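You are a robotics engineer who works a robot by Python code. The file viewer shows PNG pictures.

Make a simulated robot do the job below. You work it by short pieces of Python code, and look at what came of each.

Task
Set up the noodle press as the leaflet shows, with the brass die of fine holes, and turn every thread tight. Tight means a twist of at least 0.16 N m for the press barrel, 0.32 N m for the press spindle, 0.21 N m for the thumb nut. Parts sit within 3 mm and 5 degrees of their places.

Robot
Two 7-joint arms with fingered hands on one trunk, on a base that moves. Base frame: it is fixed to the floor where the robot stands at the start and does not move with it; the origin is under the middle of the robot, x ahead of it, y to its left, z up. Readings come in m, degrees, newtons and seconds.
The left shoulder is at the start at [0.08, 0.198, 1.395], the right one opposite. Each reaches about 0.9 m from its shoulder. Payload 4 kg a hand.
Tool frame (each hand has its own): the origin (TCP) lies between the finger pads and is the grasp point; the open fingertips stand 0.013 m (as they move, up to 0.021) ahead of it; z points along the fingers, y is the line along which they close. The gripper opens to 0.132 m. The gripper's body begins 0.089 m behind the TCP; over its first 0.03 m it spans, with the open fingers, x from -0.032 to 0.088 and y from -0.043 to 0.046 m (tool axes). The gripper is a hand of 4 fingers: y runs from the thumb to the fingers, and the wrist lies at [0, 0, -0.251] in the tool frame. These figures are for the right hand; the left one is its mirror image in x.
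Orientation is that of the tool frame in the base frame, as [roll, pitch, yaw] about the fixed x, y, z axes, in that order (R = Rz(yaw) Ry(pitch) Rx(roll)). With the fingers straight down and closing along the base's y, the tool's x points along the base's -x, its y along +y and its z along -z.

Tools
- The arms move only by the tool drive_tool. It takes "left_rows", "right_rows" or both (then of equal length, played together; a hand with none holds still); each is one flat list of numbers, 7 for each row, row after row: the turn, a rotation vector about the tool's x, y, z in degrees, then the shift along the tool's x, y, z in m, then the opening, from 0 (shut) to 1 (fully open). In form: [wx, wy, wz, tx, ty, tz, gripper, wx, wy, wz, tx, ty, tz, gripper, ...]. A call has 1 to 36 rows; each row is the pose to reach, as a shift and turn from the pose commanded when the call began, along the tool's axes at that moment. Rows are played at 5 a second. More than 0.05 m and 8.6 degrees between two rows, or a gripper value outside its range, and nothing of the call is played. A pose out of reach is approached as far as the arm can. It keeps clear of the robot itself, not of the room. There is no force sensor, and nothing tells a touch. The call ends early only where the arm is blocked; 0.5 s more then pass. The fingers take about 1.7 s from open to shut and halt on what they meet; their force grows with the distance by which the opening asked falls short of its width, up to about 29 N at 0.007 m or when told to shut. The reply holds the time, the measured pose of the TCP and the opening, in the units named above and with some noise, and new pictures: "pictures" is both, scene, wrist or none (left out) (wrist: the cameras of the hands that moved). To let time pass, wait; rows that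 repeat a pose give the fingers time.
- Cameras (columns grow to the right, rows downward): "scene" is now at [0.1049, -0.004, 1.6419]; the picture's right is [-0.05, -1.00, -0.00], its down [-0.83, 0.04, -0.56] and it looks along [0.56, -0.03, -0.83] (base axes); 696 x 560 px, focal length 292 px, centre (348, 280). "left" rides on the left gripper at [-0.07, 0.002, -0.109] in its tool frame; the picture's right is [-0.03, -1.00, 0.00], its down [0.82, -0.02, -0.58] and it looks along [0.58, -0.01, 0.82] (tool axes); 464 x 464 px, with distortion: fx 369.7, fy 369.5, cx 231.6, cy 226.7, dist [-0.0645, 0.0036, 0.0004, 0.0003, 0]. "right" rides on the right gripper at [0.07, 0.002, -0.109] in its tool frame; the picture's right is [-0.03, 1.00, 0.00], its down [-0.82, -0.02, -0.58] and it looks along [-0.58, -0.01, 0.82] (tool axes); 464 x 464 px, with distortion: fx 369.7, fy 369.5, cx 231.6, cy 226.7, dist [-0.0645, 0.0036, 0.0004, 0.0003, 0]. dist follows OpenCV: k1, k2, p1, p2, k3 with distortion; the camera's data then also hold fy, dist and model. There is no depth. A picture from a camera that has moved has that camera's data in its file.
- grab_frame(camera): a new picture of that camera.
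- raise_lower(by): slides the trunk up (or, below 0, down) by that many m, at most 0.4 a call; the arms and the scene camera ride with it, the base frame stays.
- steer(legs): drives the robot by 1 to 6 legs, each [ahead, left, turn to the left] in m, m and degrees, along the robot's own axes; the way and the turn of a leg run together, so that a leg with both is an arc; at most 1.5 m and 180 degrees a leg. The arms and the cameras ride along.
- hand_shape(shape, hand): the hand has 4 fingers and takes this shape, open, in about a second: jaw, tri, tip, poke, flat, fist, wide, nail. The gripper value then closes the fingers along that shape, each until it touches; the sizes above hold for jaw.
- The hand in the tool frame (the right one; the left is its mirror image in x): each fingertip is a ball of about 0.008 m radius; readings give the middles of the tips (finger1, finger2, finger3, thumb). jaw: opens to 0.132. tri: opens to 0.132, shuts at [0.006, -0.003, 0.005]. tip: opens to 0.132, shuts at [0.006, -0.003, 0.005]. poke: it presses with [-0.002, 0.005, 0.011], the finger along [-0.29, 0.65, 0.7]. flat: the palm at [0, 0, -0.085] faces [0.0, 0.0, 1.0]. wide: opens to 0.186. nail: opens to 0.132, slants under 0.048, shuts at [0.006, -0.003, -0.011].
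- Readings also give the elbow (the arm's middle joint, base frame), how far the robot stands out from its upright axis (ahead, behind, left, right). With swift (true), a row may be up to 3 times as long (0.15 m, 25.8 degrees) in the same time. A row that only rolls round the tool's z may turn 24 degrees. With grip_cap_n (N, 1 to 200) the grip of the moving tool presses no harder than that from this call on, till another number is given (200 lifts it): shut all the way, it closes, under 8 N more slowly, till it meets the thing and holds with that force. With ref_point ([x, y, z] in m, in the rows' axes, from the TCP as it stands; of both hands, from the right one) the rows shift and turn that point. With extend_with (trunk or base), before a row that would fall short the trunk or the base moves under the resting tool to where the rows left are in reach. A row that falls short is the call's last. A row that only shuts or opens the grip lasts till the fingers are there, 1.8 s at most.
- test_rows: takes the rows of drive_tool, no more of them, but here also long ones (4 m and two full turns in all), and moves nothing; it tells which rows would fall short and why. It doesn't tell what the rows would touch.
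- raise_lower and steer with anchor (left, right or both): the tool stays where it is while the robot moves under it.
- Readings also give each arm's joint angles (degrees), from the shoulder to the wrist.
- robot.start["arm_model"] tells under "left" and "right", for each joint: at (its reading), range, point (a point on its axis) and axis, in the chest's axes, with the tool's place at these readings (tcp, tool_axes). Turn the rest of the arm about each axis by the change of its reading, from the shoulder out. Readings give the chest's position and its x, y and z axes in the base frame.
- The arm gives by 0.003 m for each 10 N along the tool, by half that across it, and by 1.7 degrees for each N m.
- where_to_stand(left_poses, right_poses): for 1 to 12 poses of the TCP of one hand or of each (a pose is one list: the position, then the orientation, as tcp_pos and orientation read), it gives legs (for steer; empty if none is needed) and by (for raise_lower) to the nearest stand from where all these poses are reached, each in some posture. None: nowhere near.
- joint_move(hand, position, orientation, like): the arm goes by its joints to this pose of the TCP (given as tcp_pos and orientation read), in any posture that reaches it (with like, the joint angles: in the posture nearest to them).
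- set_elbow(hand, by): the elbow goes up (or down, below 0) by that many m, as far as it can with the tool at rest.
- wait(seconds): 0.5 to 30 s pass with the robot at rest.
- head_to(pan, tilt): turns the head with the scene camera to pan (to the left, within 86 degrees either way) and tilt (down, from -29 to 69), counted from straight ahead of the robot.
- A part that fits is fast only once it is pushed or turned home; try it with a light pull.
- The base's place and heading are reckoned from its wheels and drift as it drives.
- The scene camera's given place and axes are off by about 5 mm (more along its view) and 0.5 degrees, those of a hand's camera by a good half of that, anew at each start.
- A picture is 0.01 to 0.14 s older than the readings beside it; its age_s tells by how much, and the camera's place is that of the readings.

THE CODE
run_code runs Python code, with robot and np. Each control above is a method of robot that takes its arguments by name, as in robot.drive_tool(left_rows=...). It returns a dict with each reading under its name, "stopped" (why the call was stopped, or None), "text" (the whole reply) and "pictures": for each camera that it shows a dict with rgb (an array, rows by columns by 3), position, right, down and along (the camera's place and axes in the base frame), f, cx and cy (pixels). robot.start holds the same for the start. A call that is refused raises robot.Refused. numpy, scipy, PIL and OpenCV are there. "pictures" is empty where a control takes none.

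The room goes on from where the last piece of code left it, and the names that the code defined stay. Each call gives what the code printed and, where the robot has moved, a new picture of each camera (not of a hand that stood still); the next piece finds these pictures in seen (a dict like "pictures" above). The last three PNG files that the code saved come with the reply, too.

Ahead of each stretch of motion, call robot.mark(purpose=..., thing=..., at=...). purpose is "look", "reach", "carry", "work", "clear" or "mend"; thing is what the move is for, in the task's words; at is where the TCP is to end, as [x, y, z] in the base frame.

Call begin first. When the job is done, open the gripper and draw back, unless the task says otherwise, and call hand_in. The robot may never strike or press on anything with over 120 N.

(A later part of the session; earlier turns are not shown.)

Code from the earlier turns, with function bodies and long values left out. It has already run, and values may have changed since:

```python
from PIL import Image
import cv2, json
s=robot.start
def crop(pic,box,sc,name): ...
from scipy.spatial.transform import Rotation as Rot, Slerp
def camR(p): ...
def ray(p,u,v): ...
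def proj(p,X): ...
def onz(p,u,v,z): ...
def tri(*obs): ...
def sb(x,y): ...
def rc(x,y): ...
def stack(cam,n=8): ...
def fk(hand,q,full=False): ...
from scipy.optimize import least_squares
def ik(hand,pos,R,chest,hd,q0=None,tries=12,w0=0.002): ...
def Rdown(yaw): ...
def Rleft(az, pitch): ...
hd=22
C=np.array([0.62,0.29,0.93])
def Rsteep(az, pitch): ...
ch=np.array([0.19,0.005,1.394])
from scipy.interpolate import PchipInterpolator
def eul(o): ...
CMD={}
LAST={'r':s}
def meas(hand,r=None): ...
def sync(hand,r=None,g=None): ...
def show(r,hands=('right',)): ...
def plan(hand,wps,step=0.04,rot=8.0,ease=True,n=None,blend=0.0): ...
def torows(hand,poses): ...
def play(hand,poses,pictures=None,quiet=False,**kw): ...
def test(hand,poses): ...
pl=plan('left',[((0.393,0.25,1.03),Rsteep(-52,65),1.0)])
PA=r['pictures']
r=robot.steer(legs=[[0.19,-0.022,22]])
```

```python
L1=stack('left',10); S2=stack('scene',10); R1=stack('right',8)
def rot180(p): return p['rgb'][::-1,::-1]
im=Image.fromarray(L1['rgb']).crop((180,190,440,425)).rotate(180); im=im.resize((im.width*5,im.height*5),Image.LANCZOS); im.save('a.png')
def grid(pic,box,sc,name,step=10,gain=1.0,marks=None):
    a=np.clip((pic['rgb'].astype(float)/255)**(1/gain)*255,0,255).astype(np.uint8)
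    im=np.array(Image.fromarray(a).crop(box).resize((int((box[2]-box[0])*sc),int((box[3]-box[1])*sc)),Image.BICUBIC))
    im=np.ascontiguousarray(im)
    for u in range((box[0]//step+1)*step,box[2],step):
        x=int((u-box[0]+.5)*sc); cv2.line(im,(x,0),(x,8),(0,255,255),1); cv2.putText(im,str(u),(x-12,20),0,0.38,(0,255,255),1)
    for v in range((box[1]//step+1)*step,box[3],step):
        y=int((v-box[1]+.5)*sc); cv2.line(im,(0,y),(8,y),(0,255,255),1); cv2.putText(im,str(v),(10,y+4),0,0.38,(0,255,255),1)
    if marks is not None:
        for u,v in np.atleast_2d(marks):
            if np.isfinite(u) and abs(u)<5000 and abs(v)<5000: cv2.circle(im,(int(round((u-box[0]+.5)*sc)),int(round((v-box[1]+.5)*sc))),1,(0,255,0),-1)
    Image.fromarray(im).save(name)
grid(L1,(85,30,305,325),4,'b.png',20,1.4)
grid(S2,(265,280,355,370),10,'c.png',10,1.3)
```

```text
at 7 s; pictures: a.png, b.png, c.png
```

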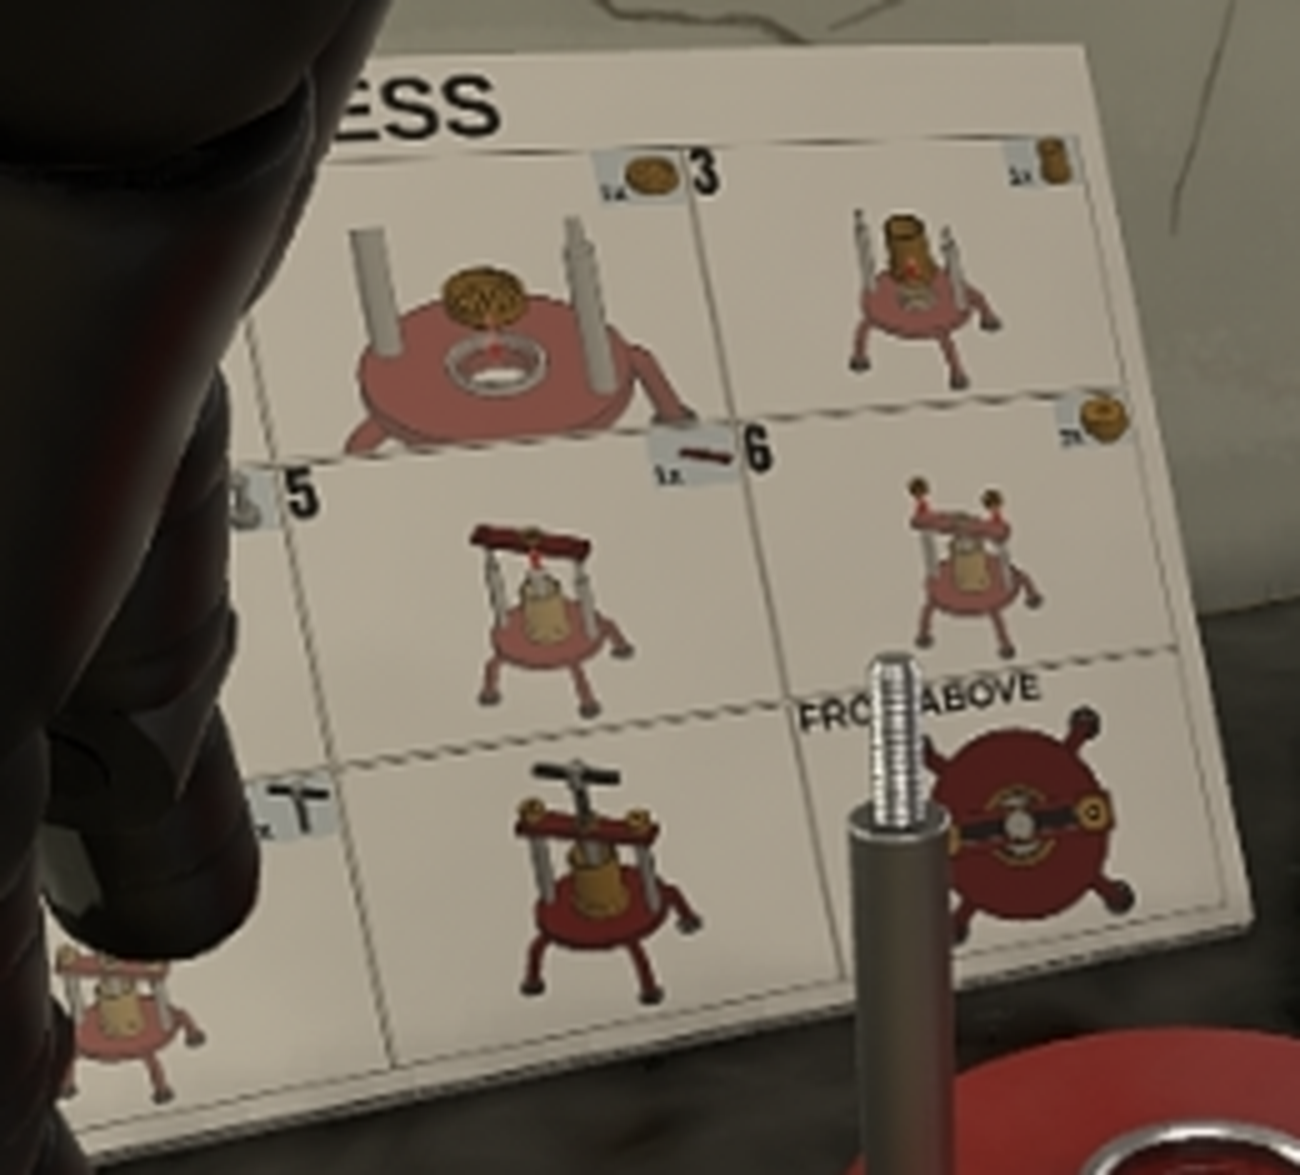

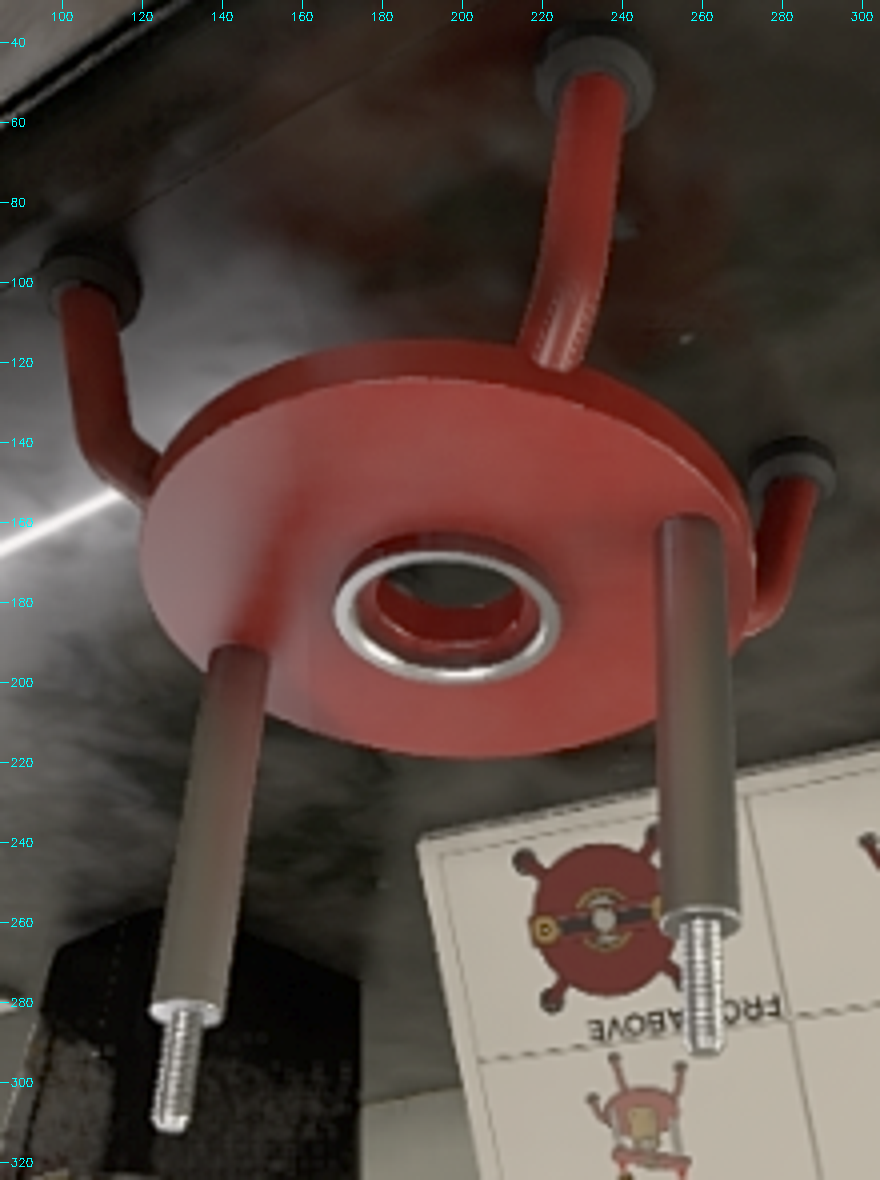

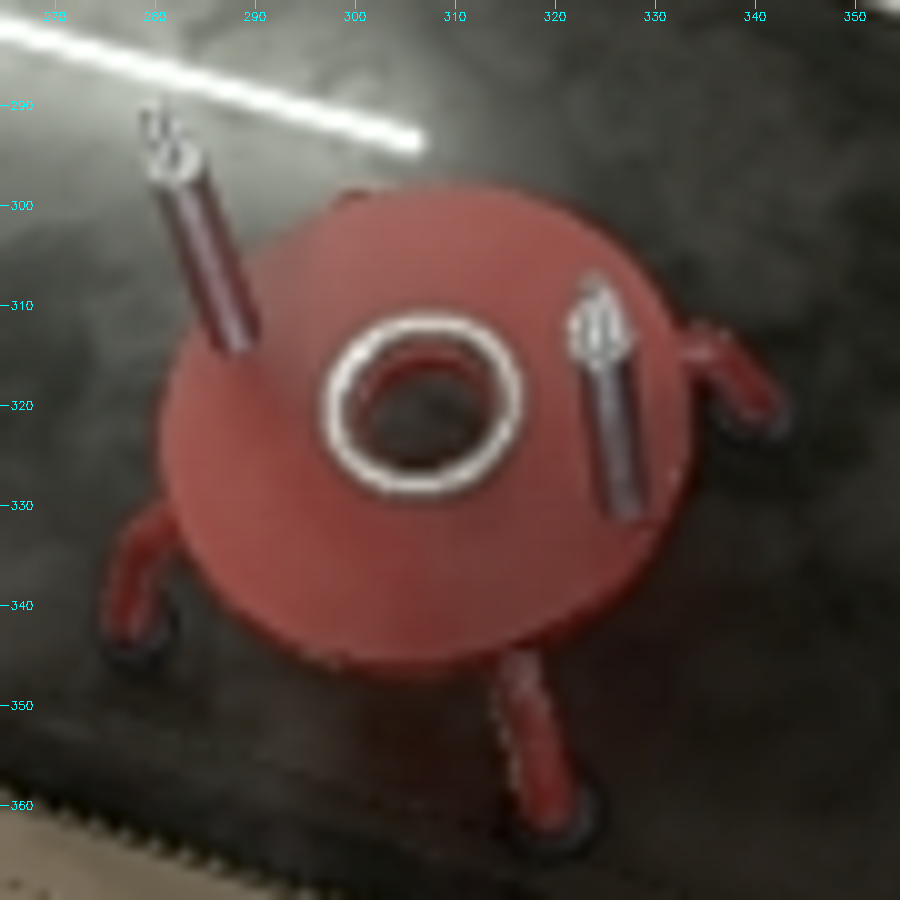

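```python
def gp(pic,box,sc):
    return lambda x,y:(pic,box[0]+x/sc-.5,box[1]+y/sc-.5)
l=gp(L1,(85,30),4); sg=gp(S2,(265,280),10)
for n,a,b in [('ring',(447,615),(422,402)),('shL',(701,919),(172,160)),('shR',(186,1012),(599,335)),('tipL',(706,1049),(154,118)),('tipR',(169,1126),(595,288)),('footNL',(595,88),(135,630)),('footNR',(92,292),(555,815))]:
    print(n,*tri(l(*a),sg(*b)))
grid(PA['left'],(0,0,464,464),2.5,'a.png',20,1.3)
grid(R1,(0,0,200,300),4,'b.png',20)
grid(S2,(520,310,640,430),8,'c.png',10)
print({k:v for k,v in L1.items() if k!='rgb'})
```

```text
ring [0.6016 0.2824 0.8958] [0.0027, 0.0027]
shL [0.6068 0.3435 0.985 ] [0.0037, 0.0037]
shR [0.5979 0.2209 0.984 ] [0.0017, 0.0017]
tipL [0.6056 0.3431 1.0103] [0.0024, 0.0024]
tipR [0.5981 0.2202 1.0094] [0.0015, 0.0015]
footNL [0.5361 0.3547 0.8279] [0.0003, 0.0003]
footNR [0.5287 0.2188 0.8209] [0.0007, 0.0007]
{'position': array([0.3715, 0.446 , 1.0999]), 'right': array([ 0.4808,  0.8768, -0.009 ]), 'down': array([ 0.4375, -0.2309,  0.869 ]), 'along': array([ 0.7599, -0.4219, -0.4947]), 'f': 369.7, 'cx': 231.6, 'cy': 226.7, 'fy': 369.5, 'dist': array([-0.0645,  0.0036,  0.0004,  0.0003,  0.    ]), 'model': 'radial', 'age_s': 0.104}
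at 7 s; pictures: a.png, b.png, c.png
```

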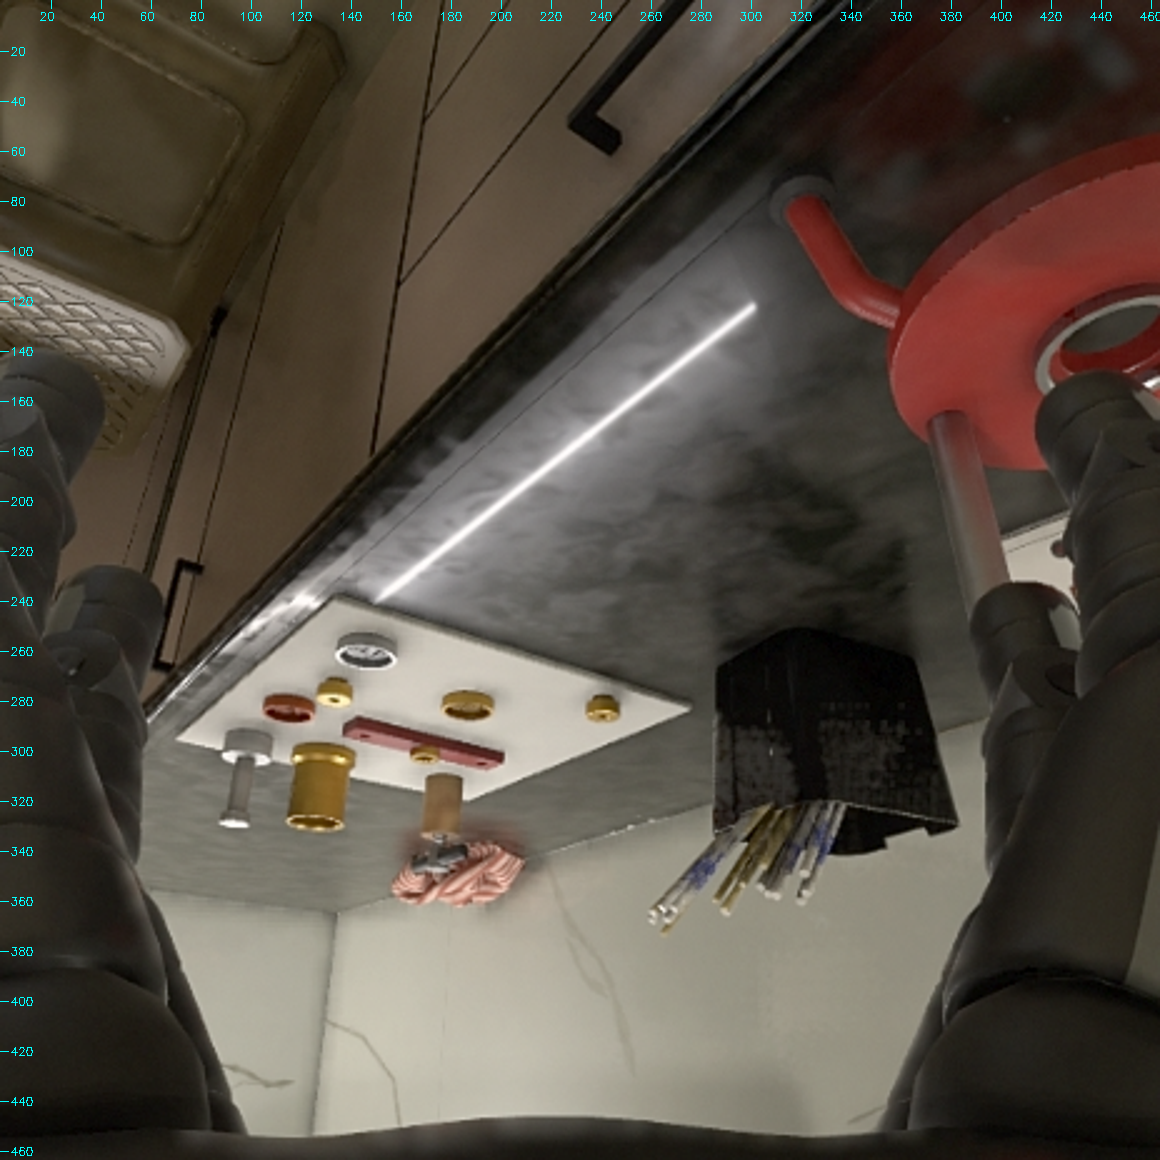

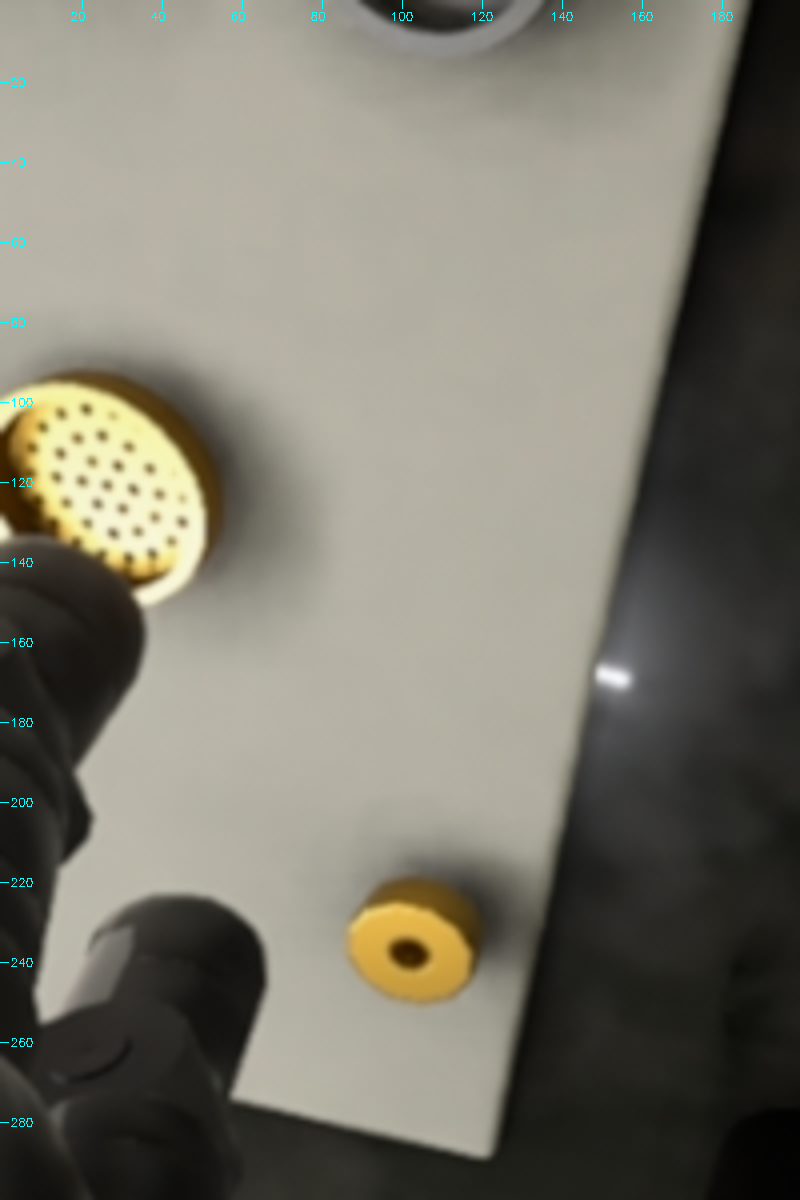

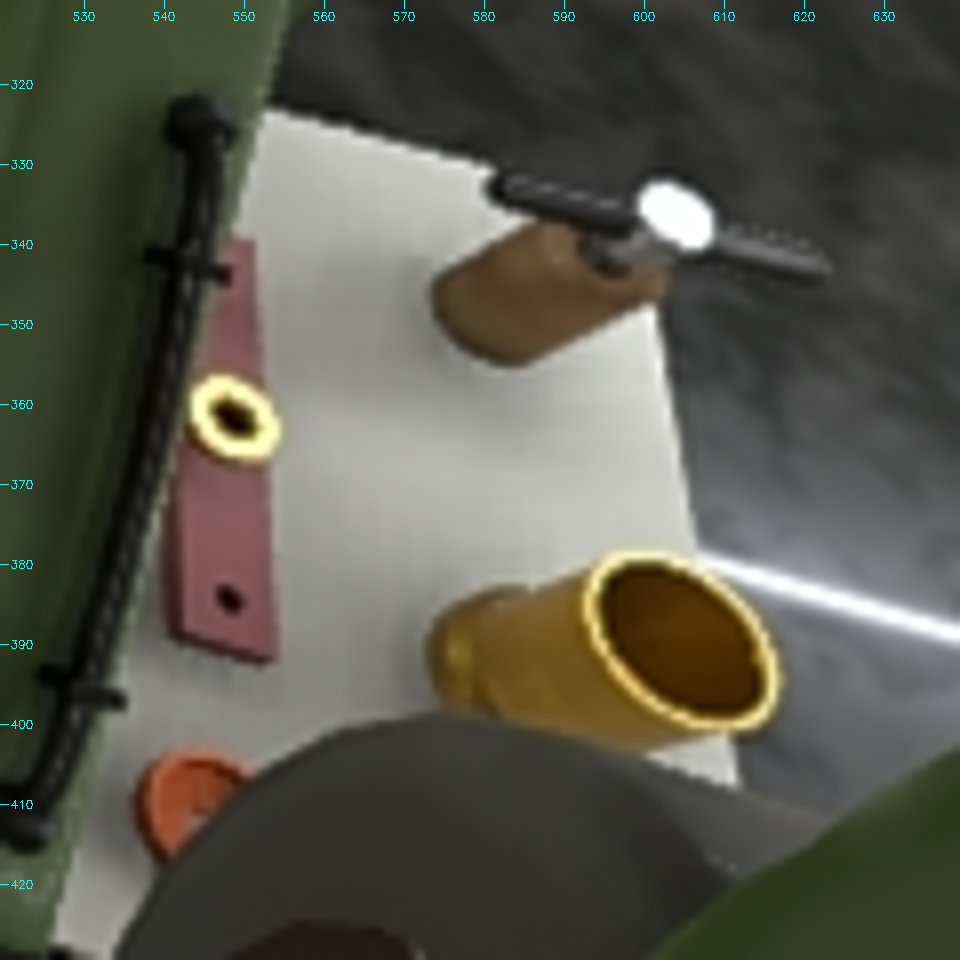

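```python
VIEWS={}
def snap(name,hand='right',n=6):
    p=stack(hand,n); p['tool']=meas(hand); p['cmd']=(CMD[hand][0].copy(),CMD[hand][1].copy()); p['tips']=np.array(LAST['r'][hand+'_fingertips']); VIEWS[name]=p; return p
R1['tool']=meas('right'); R1['tips']=np.array(LAST['r']['right_fingertips']); VIEWS['R1']=R1
robot.mark(purpose='reach',thing='brass die of fine holes',at=[0.717,-0.283,0.875])
r=play('right',plan('right',[((0.717,-0.283,0.875),Rdown(176),0.55)]))
print(r['right_fingertips'])
R2=snap('R2'); grid(R2,(0,0,464,464),2.5,'a.png',20)
S3=stack('scene',6); grid(S3,(440,260,640,440),6,'b.png',20)
```

```text
t 9.3 stopped None
  right [0.7143, -0.2819, 0.8757] [179.8, 0.2, 175.9] w 0.0728 q [43.3, -5.1, 32.0, 75.9, 134.1, 128.8, 26.5]
  err mm [-2.7  1.1  0.7] deg [ 0.19 -0.21 -0.1 ]
[[0.0189, 0.0439, 0.0056], [-0.0179, 0.0428, 0.0055], [-0.0182, -0.043, 0.0062], [0.0182, -0.045, 0.0053]]
at 9 s; pictures: scene, right, a.png, b.png
```

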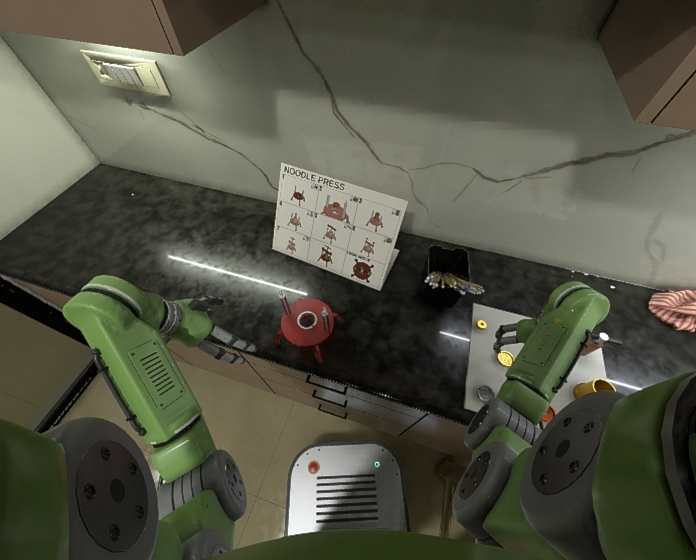

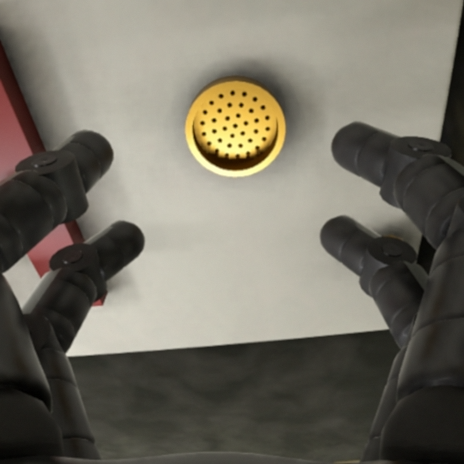

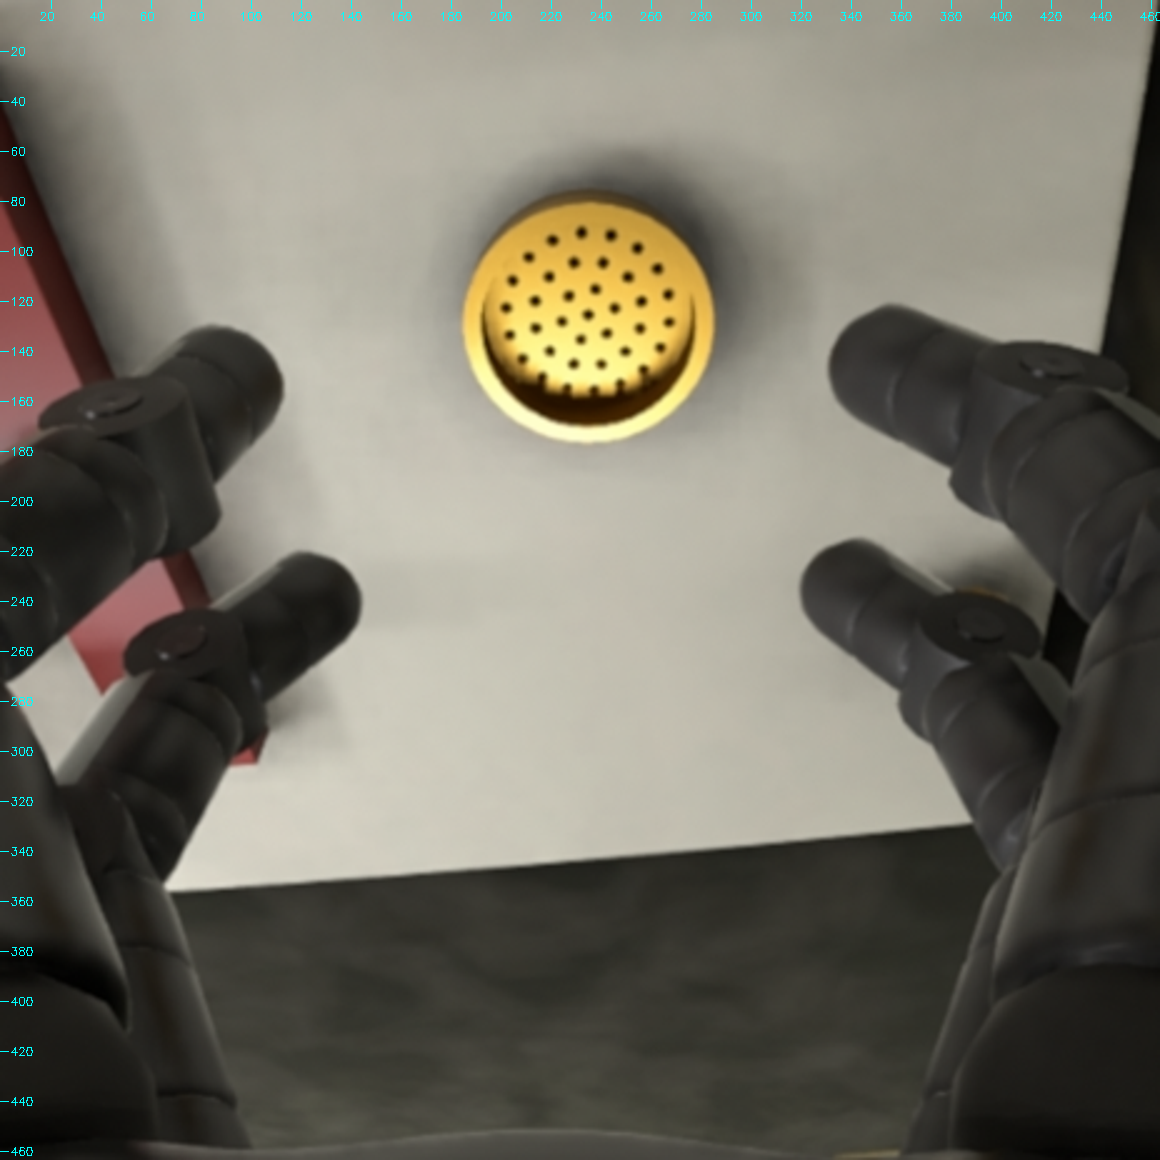

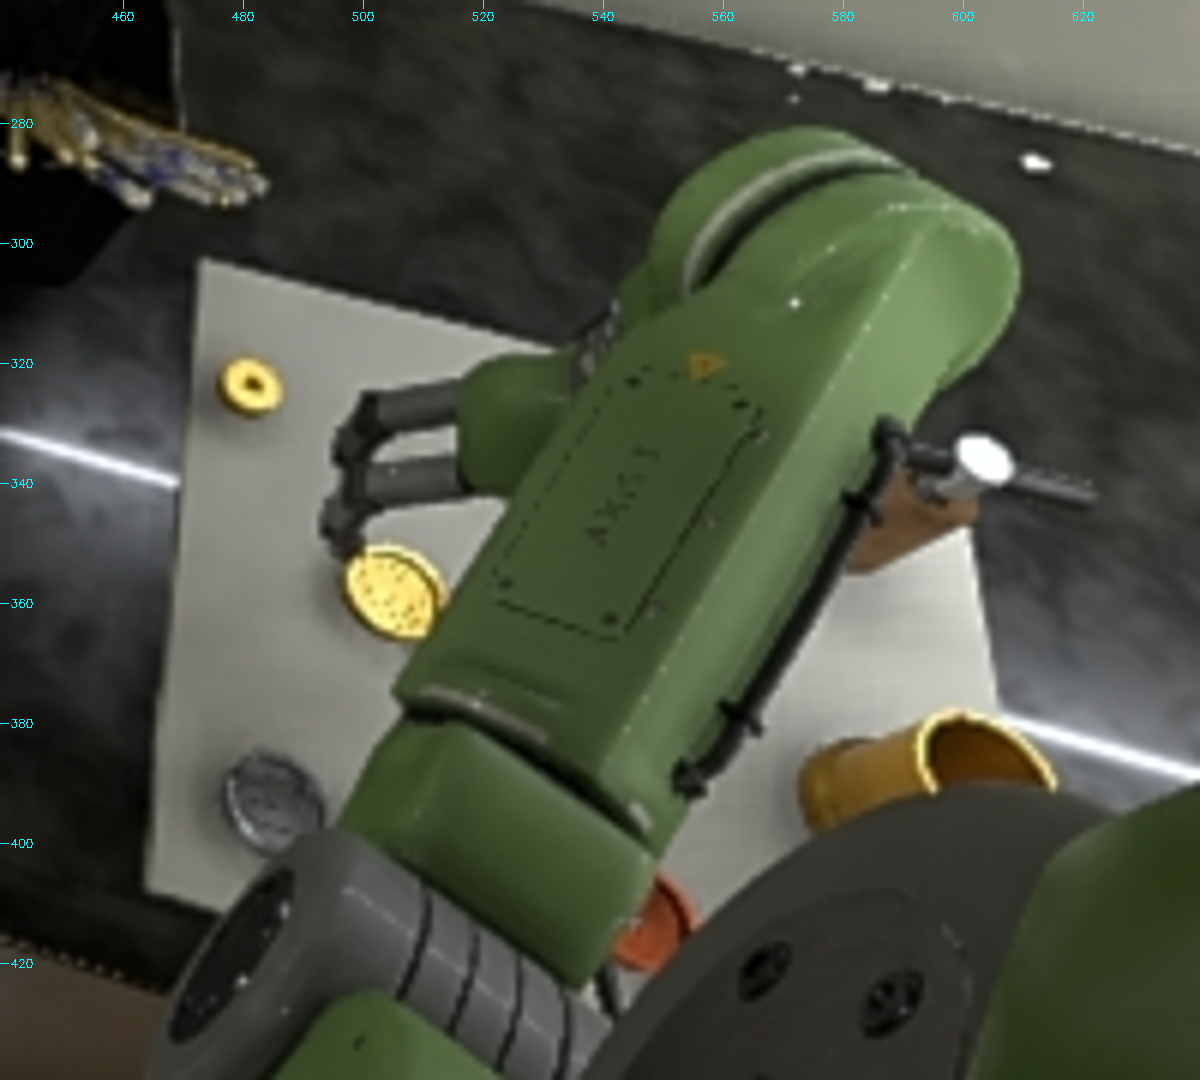

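```python
def camtool(p):
    t,R=p['tool']; q=dict(p); q['position']=R.T@(p['position']-t)
    for k in ('right','down','along'): q[k]=R.T@p[k]
    return q
for n in ('R1','R2'):
    q=camtool(VIEWS[n]); print(n,q['position'],q['right'],q['down'],q['along'])
print(R2['position'],robot.grab_frame(camera='right')['pictures']['right']['position'],seen['right']['position'])
q=camtool(R2)
def circ(c,r,n=90,ax=None):
    t=np.linspace(0,2*np.pi,n,endpoint=False); e1,e2=np.array([1.,0,0]),np.array([0,1.,0])
    if ax is not None:
        ax=ax/np.linalg.norm(ax); e1=np.cross(ax,[0.3,0.5,0.1]); e1/=np.linalg.norm(e1); e2=np.cross(ax,e1)
    return np.array(c)+r*(np.outer(np.cos(t),e1)+np.outer(np.sin(t),e2))
mk=np.vstack([proj(q,circ(t,0.008,40,t-q['position'])) for t in R2['tips']])
grid(R2,(40,100,420,300),3.4,'a.png',20,1.8,mk)
for uv,x in [((421,146),-0.009),((45,161),-0.009),((392,251),0.027),((72,257),0.027)]:
    o,d=ray(q,*uv); print(o+d*(x-o[0])/d[0])
g=gp(R2,(0,0),2.5); g1=gp(R1,(0,0),4)
print('mat corner',onz(R1,*g1(492,1158)[1:],0.811))
print('die centre hole',tri(g(588,314),g1(108,485)))
for z in (0.82,0.825): print(z,[onz(R2,*g(*uv)[1:],z) for uv in [(463,322),(715,322),(588,443),(588,202)]])
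grid(R1,(0,80,70,160),12,'b.png',10)
```

```text
R1 [ 0.0685  0.0022 -0.1086] [-0.0244  0.9997 -0.0012] [-0.8153 -0.0206 -0.5788] [-0.5786 -0.0132  0.8154]
R2 [ 0.0685  0.0025 -0.1087] [-0.0231  0.9997  0.0013] [-0.8161 -0.0181 -0.5776] [-0.5775 -0.0143  0.8164]
[ 0.6457 -0.2749  0.9842] [ 0.6457 -0.2749  0.9842] [ 0.6457 -0.2749  0.9842]
[-0.009   0.1     0.0713]
[-0.009  -0.0952  0.0622]
[ 0.027   0.0299 -0.0583]
[ 0.027  -0.0272 -0.0585]
mat corner [ 0.8681 -0.1745  0.811 ]
die centre hole (array([ 0.7049, -0.2787,  0.8216]), [0.0, 0.0])
0.82 [array([ 0.7047, -0.3018,  0.82  ]), array([ 0.7091, -0.2556,  0.82  ]), array([ 0.7319, -0.2811,  0.82  ]), array([ 0.6856, -0.277 ,  0.82  ])]
0.825 [array([ 0.7029, -0.301 ,  0.825 ]), array([ 0.7072, -0.2562,  0.825 ]), array([ 0.7293, -0.281 ,  0.825 ]), array([ 0.6843, -0.2769,  0.825 ])]
at 9 s; pictures: a.png, b.png
```

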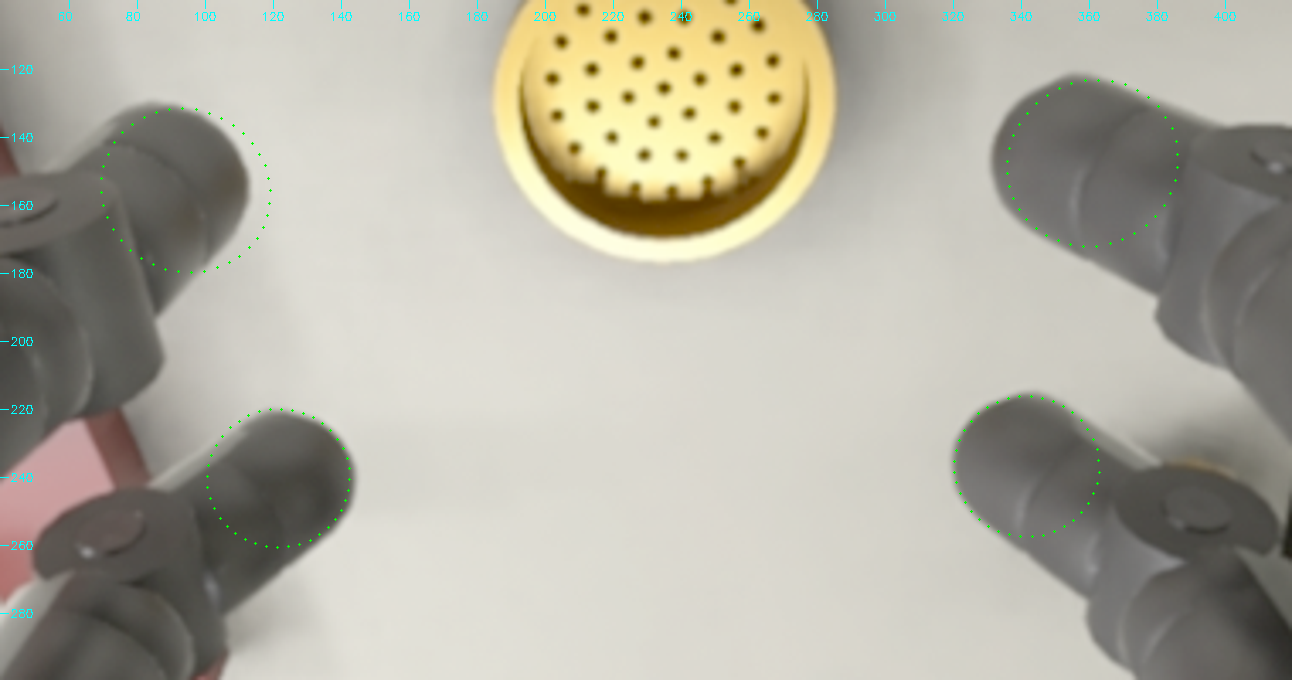

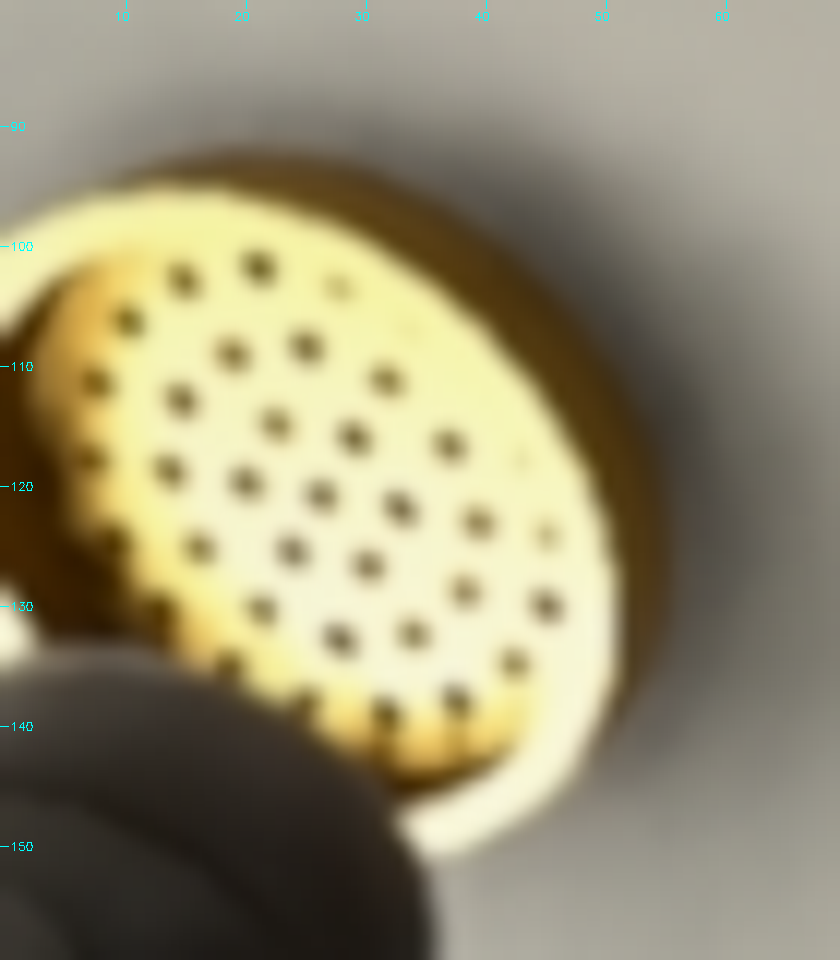

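```python
from scipy.ndimage import map_coordinates, gaussian_filter
def edges(p,X,w=3.0,pol=0,minG=4,closed=True,keep=None):
    """snap the projected curve X to the strongest edge along its normals; gives pixels, normals, mask"""
    uv=proj(p,X); t=(np.roll(uv,-1,0)-np.roll(uv,1,0)) if closed else np.gradient(uv,axis=0)
    t/=np.linalg.norm(t,axis=1)[:,None]; nrm=np.c_[t[:,1],-t[:,0]]
    if closed and np.sum((uv-uv.mean(0))*nrm)<0: nrm=-nrm
    ss=np.arange(-w,w+.01,0.1); im=gaussian_filter(p['rgb'].astype(float),(0.5,0.5,0))
    pts=uv[:,None,:]+ss[None,:,None]*nrm[:,None,:]
    def samp(pt): return np.stack([map_coordinates(im[...,c],[pt[...,1],pt[...,0]],order=3,mode='nearest') for c in range(3)],-1)
    d=samp(pts+0.5*nrm[:,None,:])-samp(pts-0.5*nrm[:,None,:])
    G=np.linalg.norm(d,axis=-1)/1.7 if pol==0 else pol*d.mean(-1)
    i=G.argmax(1); ok=(G.max(1)>minG)&(i>0)&(i<len(ss)-1)&(uv>2).all(1)&(uv[:,0]<p['rgb'].shape[1]-3)&(uv[:,1]<p['rgb'].shape[0]-3)
    if keep is not None: ok&=keep(uv)
    return uv+ss[i][:,None]*nrm,nrm,ok
def fitcurves(x0,curves,ws=(4,2.5,1.5),prior=None,verbose=True):
    """curves: list of (pic, fn(x)->3D points, dict of edge options)"""
    x=np.array(x0,float)
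    for w in ws:
        E=[edges(p,fn(x),w,**o) for p,fn,o in curves]
        def res(x):
            r=[((proj(p,fn(x))-e)*n).sum(1)[ok] for (p,fn,o),(e,n,ok) in zip(curves,E)]
            return np.concatenate(r+([np.atleast_1d(prior(x))] if prior else []))
        sol=least_squares(res,x,loss='soft_l1',f_scale=0.3,x_scale=1e-3); x=sol.x
    if verbose: print('fit',x,'med px',np.median(abs(sol.fun)).round(2),'n',[int(e[2].sum()) for e in E])
    return x
top=lambda x:circ(x[:3],x[3]); bot=lambda x:circ([x[0],x[1],x[4]],x[3])
x=fitcurves([0.705,-0.2787,0.8295,0.0218,0.817],[(R2,top,dict(pol=-1)),(R1,top,dict(pol=-1,keep=lambda uv:uv[:,1]<133)),(R1,bot,dict(keep=lambda uv:(uv[:,0]>25)&(uv[:,1]<128))),(R2,bot,dict(keep=lambda uv:uv[:,1]<88))],ws=(3,2,1.5))
grid(R2,(175,65,295,185),8,'a.png',10,1,np.r_[proj(R2,top(x)),proj(R2,bot(x))])
grid(R1,(0,80,70,160),10,'b.png',10,1,np.r_[proj(R1,top(x)),proj(R1,bot(x))])
DIE=x
for uv,xx in [((421,146),0.027),((45,161),0.027),((392,251),-0.009),((72,257),-0.009)]:
    o,d=ray(q,*uv); print(o+d*(xx-o[0])/d[0])
# ring in the left view
c=np.array([0.6016,0.2824,0.8958])
x=fitcurves([0.6016,0.2824,0.0265,0.022],[(L1,lambda x:circ([x[0],x[1],0.8958],x[2]),dict(pol=-1)),(L1,lambda x:circ([x[0],x[1],0.8958],x[3]),dict(pol=1))],ws=(2,1.5))
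grid(L1,(155,150,235,215),12,'c.png',10,1.2,np.r_[proj(L1,circ([x[0],x[1],0.8958],x[2])),proj(L1,circ([x[0],x[1],0.8958],x[3])),proj(L1,circ([x[0],x[1],0.8898],x[2],40))])
```

```text
fit [ 0.7052 -0.2787  0.8292  0.0219  0.8196] med px 0.1 n [90, 34, 24, 19]
[ 0.027   0.0547 -0.0123]
[ 0.027  -0.0499 -0.0171]
[-0.009   0.0536 -0.0147]
[-0.009  -0.0529 -0.015 ]
fit [0.5995 0.2816 0.0256 0.0217] med px 0.26 n [85, 87]
at 9 s; pictures: a.png, b.png, c.png
```

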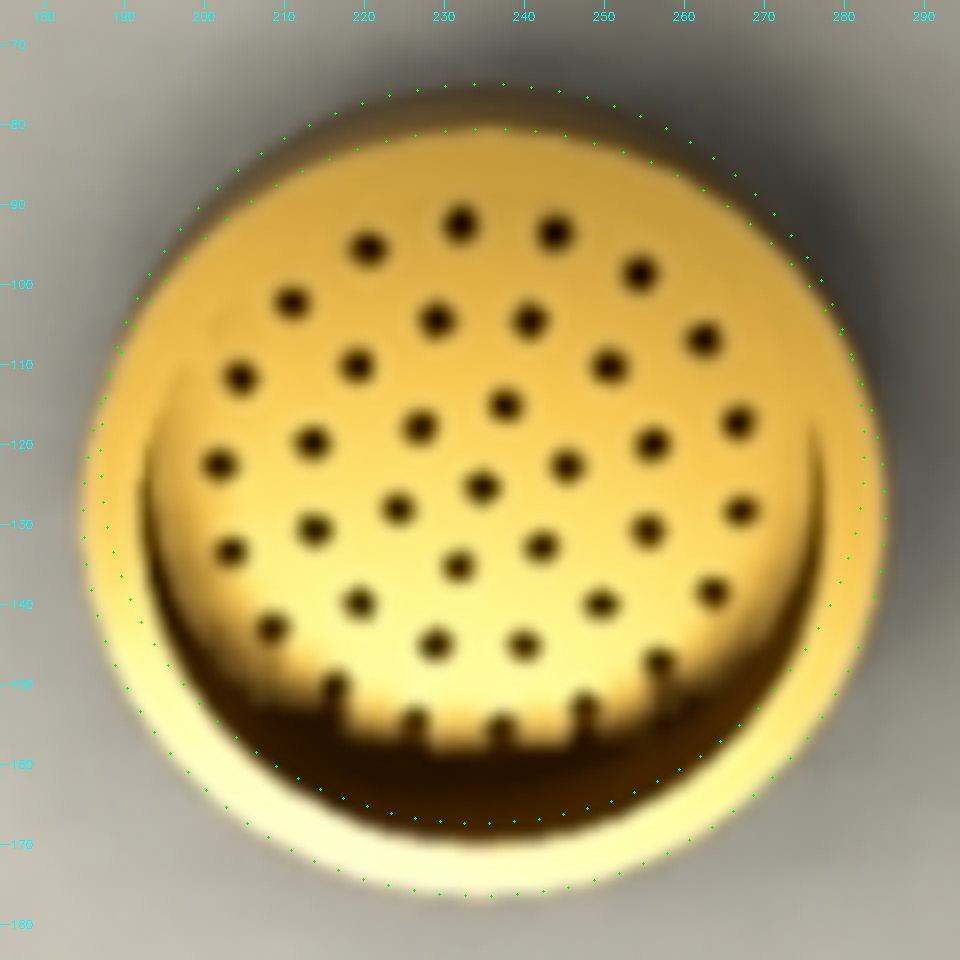

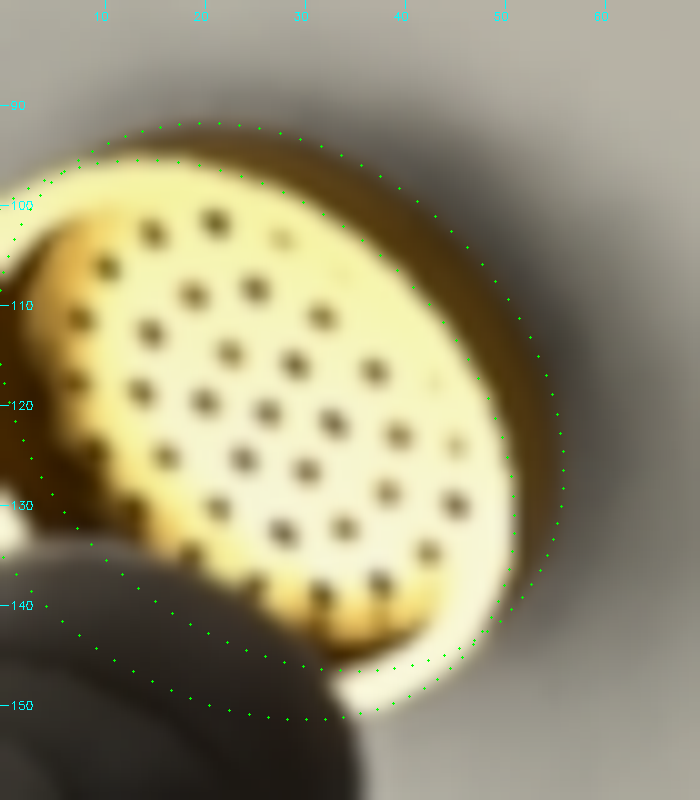

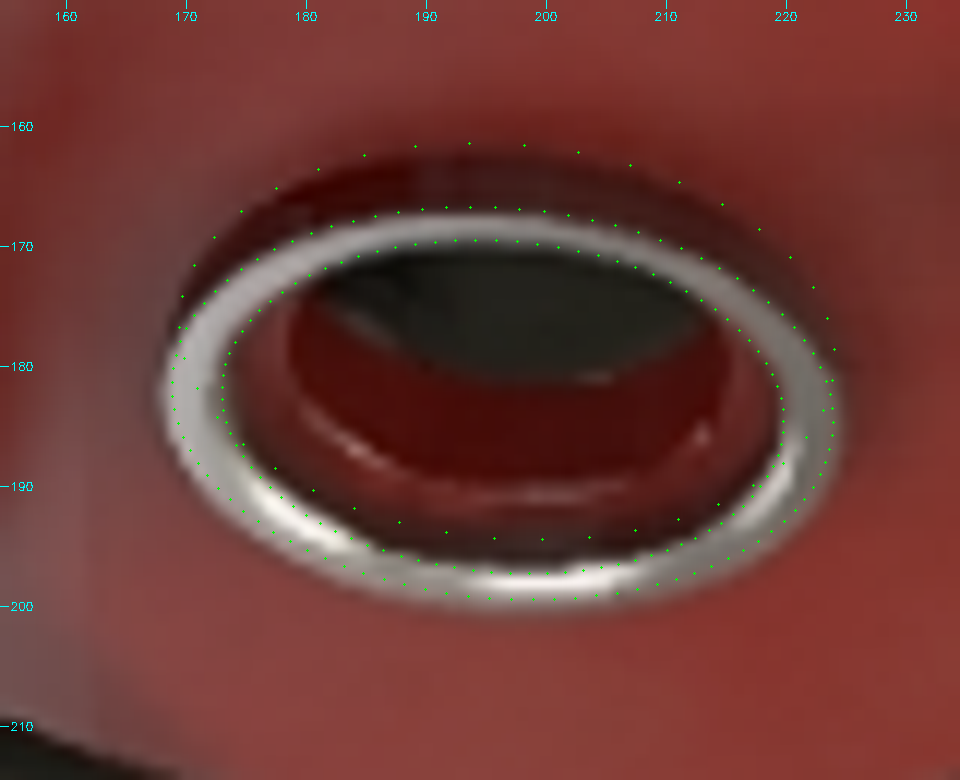

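```python
sync('right')
robot.mark(purpose='reach',thing='brass die of fine holes',at=[0.7052,-0.2787,0.835])
r=play('right',plan('right',[((0.7055,-0.2787,0.848),Rdown(176),0.38),((0.7052,-0.2787,0.835),None,0.36)],step=0.015))
print(r['right_fingertips'])
R3=snap('R3')
x=fitcurves(DIE[:4],[(R3,top,dict(pol=-1)),(R2,top,dict(pol=-1)),(R1,top,dict(pol=-1,keep=lambda uv:uv[:,1]<133))],ws=(4,2,1.5))
q=camtool(R3)
mk=np.vstack([proj(q,circ(t,0.008,40,t-q['position'])) for t in R3['tips']]+[proj(R3,top(DIE))])
grid(R3,(90,100,380,300),4,'a.png',20,1.5,mk)
```

```text
t 11.5 stopped None
  right [0.7056, -0.2792, 0.8348] [180.0, -0.4, 176.1] w 0.0463 q [43.0, -4.4, 26.4, 74.8, 139.0, 119.9, 32.0]
  err mm [ 0.4 -0.5 -0.2] deg [0.03 0.4  0.1 ]
[[0.0183, 0.0319, 0.0048], [-0.0178, 0.0322, 0.0048], [-0.018, -0.0314, 0.0052], [0.0182, -0.0304, 0.0049]]
fit [ 0.7024 -0.2786  0.8366  0.0208] med px 0.21 n [58, 90, 10]
at 12 s; pictures: scene, right, a.png
```

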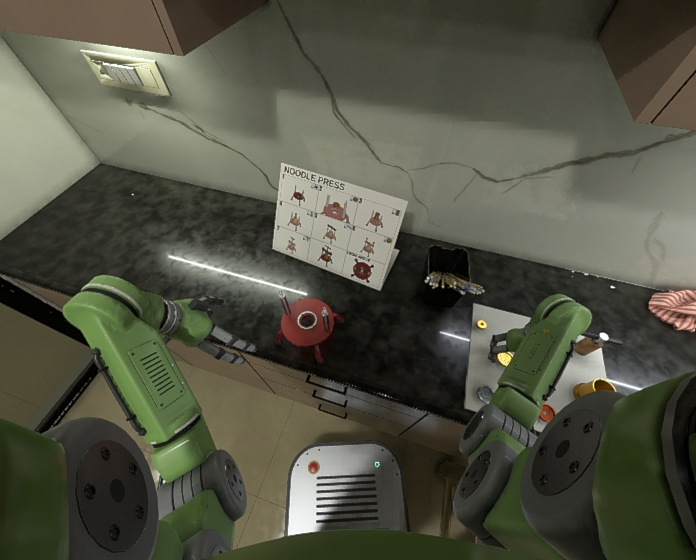

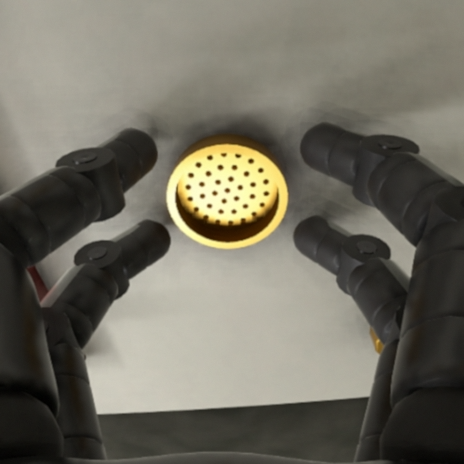

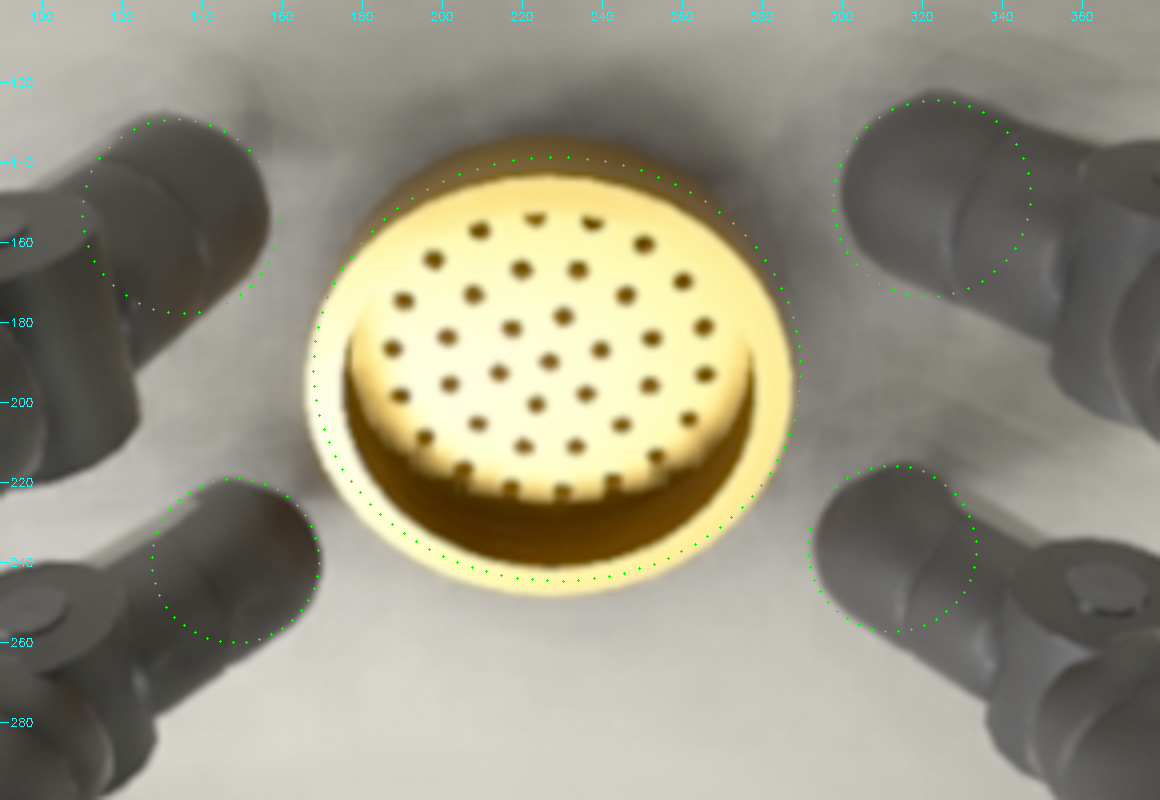

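```python
print(q['position'],q['right'],q['down'],q['along'])
for p in (R1,R2,R3):
    k=dict(pol=-1,keep=(lambda uv:uv[:,1]<133)) if p is R1 else dict(pol=-1)
    x=fitcurves(DIE[:3],[(p,lambda x:circ(x[:3],0.0219),k)],ws=(7,4,2,1.5) if p is R3 else (2,1.5))
    print(' tool',p['tool'][1].T@(x-p['tool'][0]))
def fitax(p,c,r,**k):
    f=lambda x:circ(x[:3],r,ax=np.array([x[3],x[4],1.]))
    return fitcurves([*c,0,0],[(p,f,k)],ws=(2,1.5))
print(fitax(R3,x,0.0219,pol=-1)); print(fitax(R2,DIE[:3],0.0219,pol=-1))
r=LAST['r']; print(r['text'])
T,A=fk('right',r['right_joint angles']); Rc=np.array(r['chest axes']).T; print(np.array(r['chest position'])+Rc@T, Rot.from_matrix(Rc@A).as_euler('xyz',degrees=True))
```

```text
[ 0.0683  0.0031 -0.1092] [-0.0246  0.9997 -0.0005] [-0.816  -0.0203 -0.5779] [-0.5777 -0.0138  0.8161]
fit [ 0.7058 -0.2792  0.8279] med px 0.08 n [34]
 tool [-0.022  -0.1585  0.1584]
fit [ 0.7054 -0.2787  0.8289] med px 0.09 n [90]
 tool [0.0093 0.0024 0.0468]
fit [ 0.7069 -0.2796  0.8293] med px 0.1 n [90]
 tool [-0.0013 -0.0003  0.0055]
fit [ 0.7067 -0.2796  0.8296  0.0076 -0.0037] med px 0.09 n [90]
[ 0.7067 -0.2796  0.8296  0.0076 -0.0037]
fit [ 0.7053 -0.2787  0.8289  0.0017  0.0022] med px 0.09 n [90]
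[ 0.7053 -0.2787  0.8289  0.0017  0.0022]
time_s: 11.5
left_tcp_pos: [0.4654, 0.3929, 1.0314]
left_orientation: [-179.8, -25.1, -30.1]
left_gripper_width: 0.1318
left_shape: jaw
left_fingertips: [[-0.0185, 0.0737, 0.0051], [0.0184, 0.0746, 0.0055], [0.0179, -0.0742, 0.005], [-0.0185, -0.074, 0.0047]]
left_joint angles: [29.0, -30.3, 52.5, 103.7, 133.3, 165.0, -50.8]
left_elbow: [0.2, 0.2356, 1.1089]
right_tcp_pos: [0.7056, -0.2792, 0.8348]
right_orientation: [180.0, -0.4, 176.1]
right_gripper_width: 0.0463
right_shape: jaw
right_fingertips: [[0.0183, 0.0319, 0.0048], [-0.0178, 0.0322, 0.0048], [-0.018, -0.0314, 0.0052], [0.0182, -0.0304, 0.0049]]
right_joint angles: [43.0, -4.4, 26.4, 74.8, 139.0, 119.9, 32.0]
right_elbow: [0.4219, -0.1688, 1.0865]
right joints allow a turn about the tool's z of: [140.0, -210.0]
trunk travel left (down, up): [-0.805, 0.035]
robot x, y, heading: [0.1954, 0.0149, 21.7]
stands out: [0.476, 0.275, 0.387, 0.535]
chest position: [0.1955, 0.0135, 1.3947]
chest axes: [[0.9276, 0.3736, -0.0012], [-0.3736, 0.9276, 0.0004], [0.0012, 0.0001, 1.0]]
head pan, tilt: [-2.6, 55.8]
[ 0.7051 -0.2805  0.8342] [-179.9317   -0.3284  176.0771]
at 12 s; pictures: none, as the robot has not moved
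```

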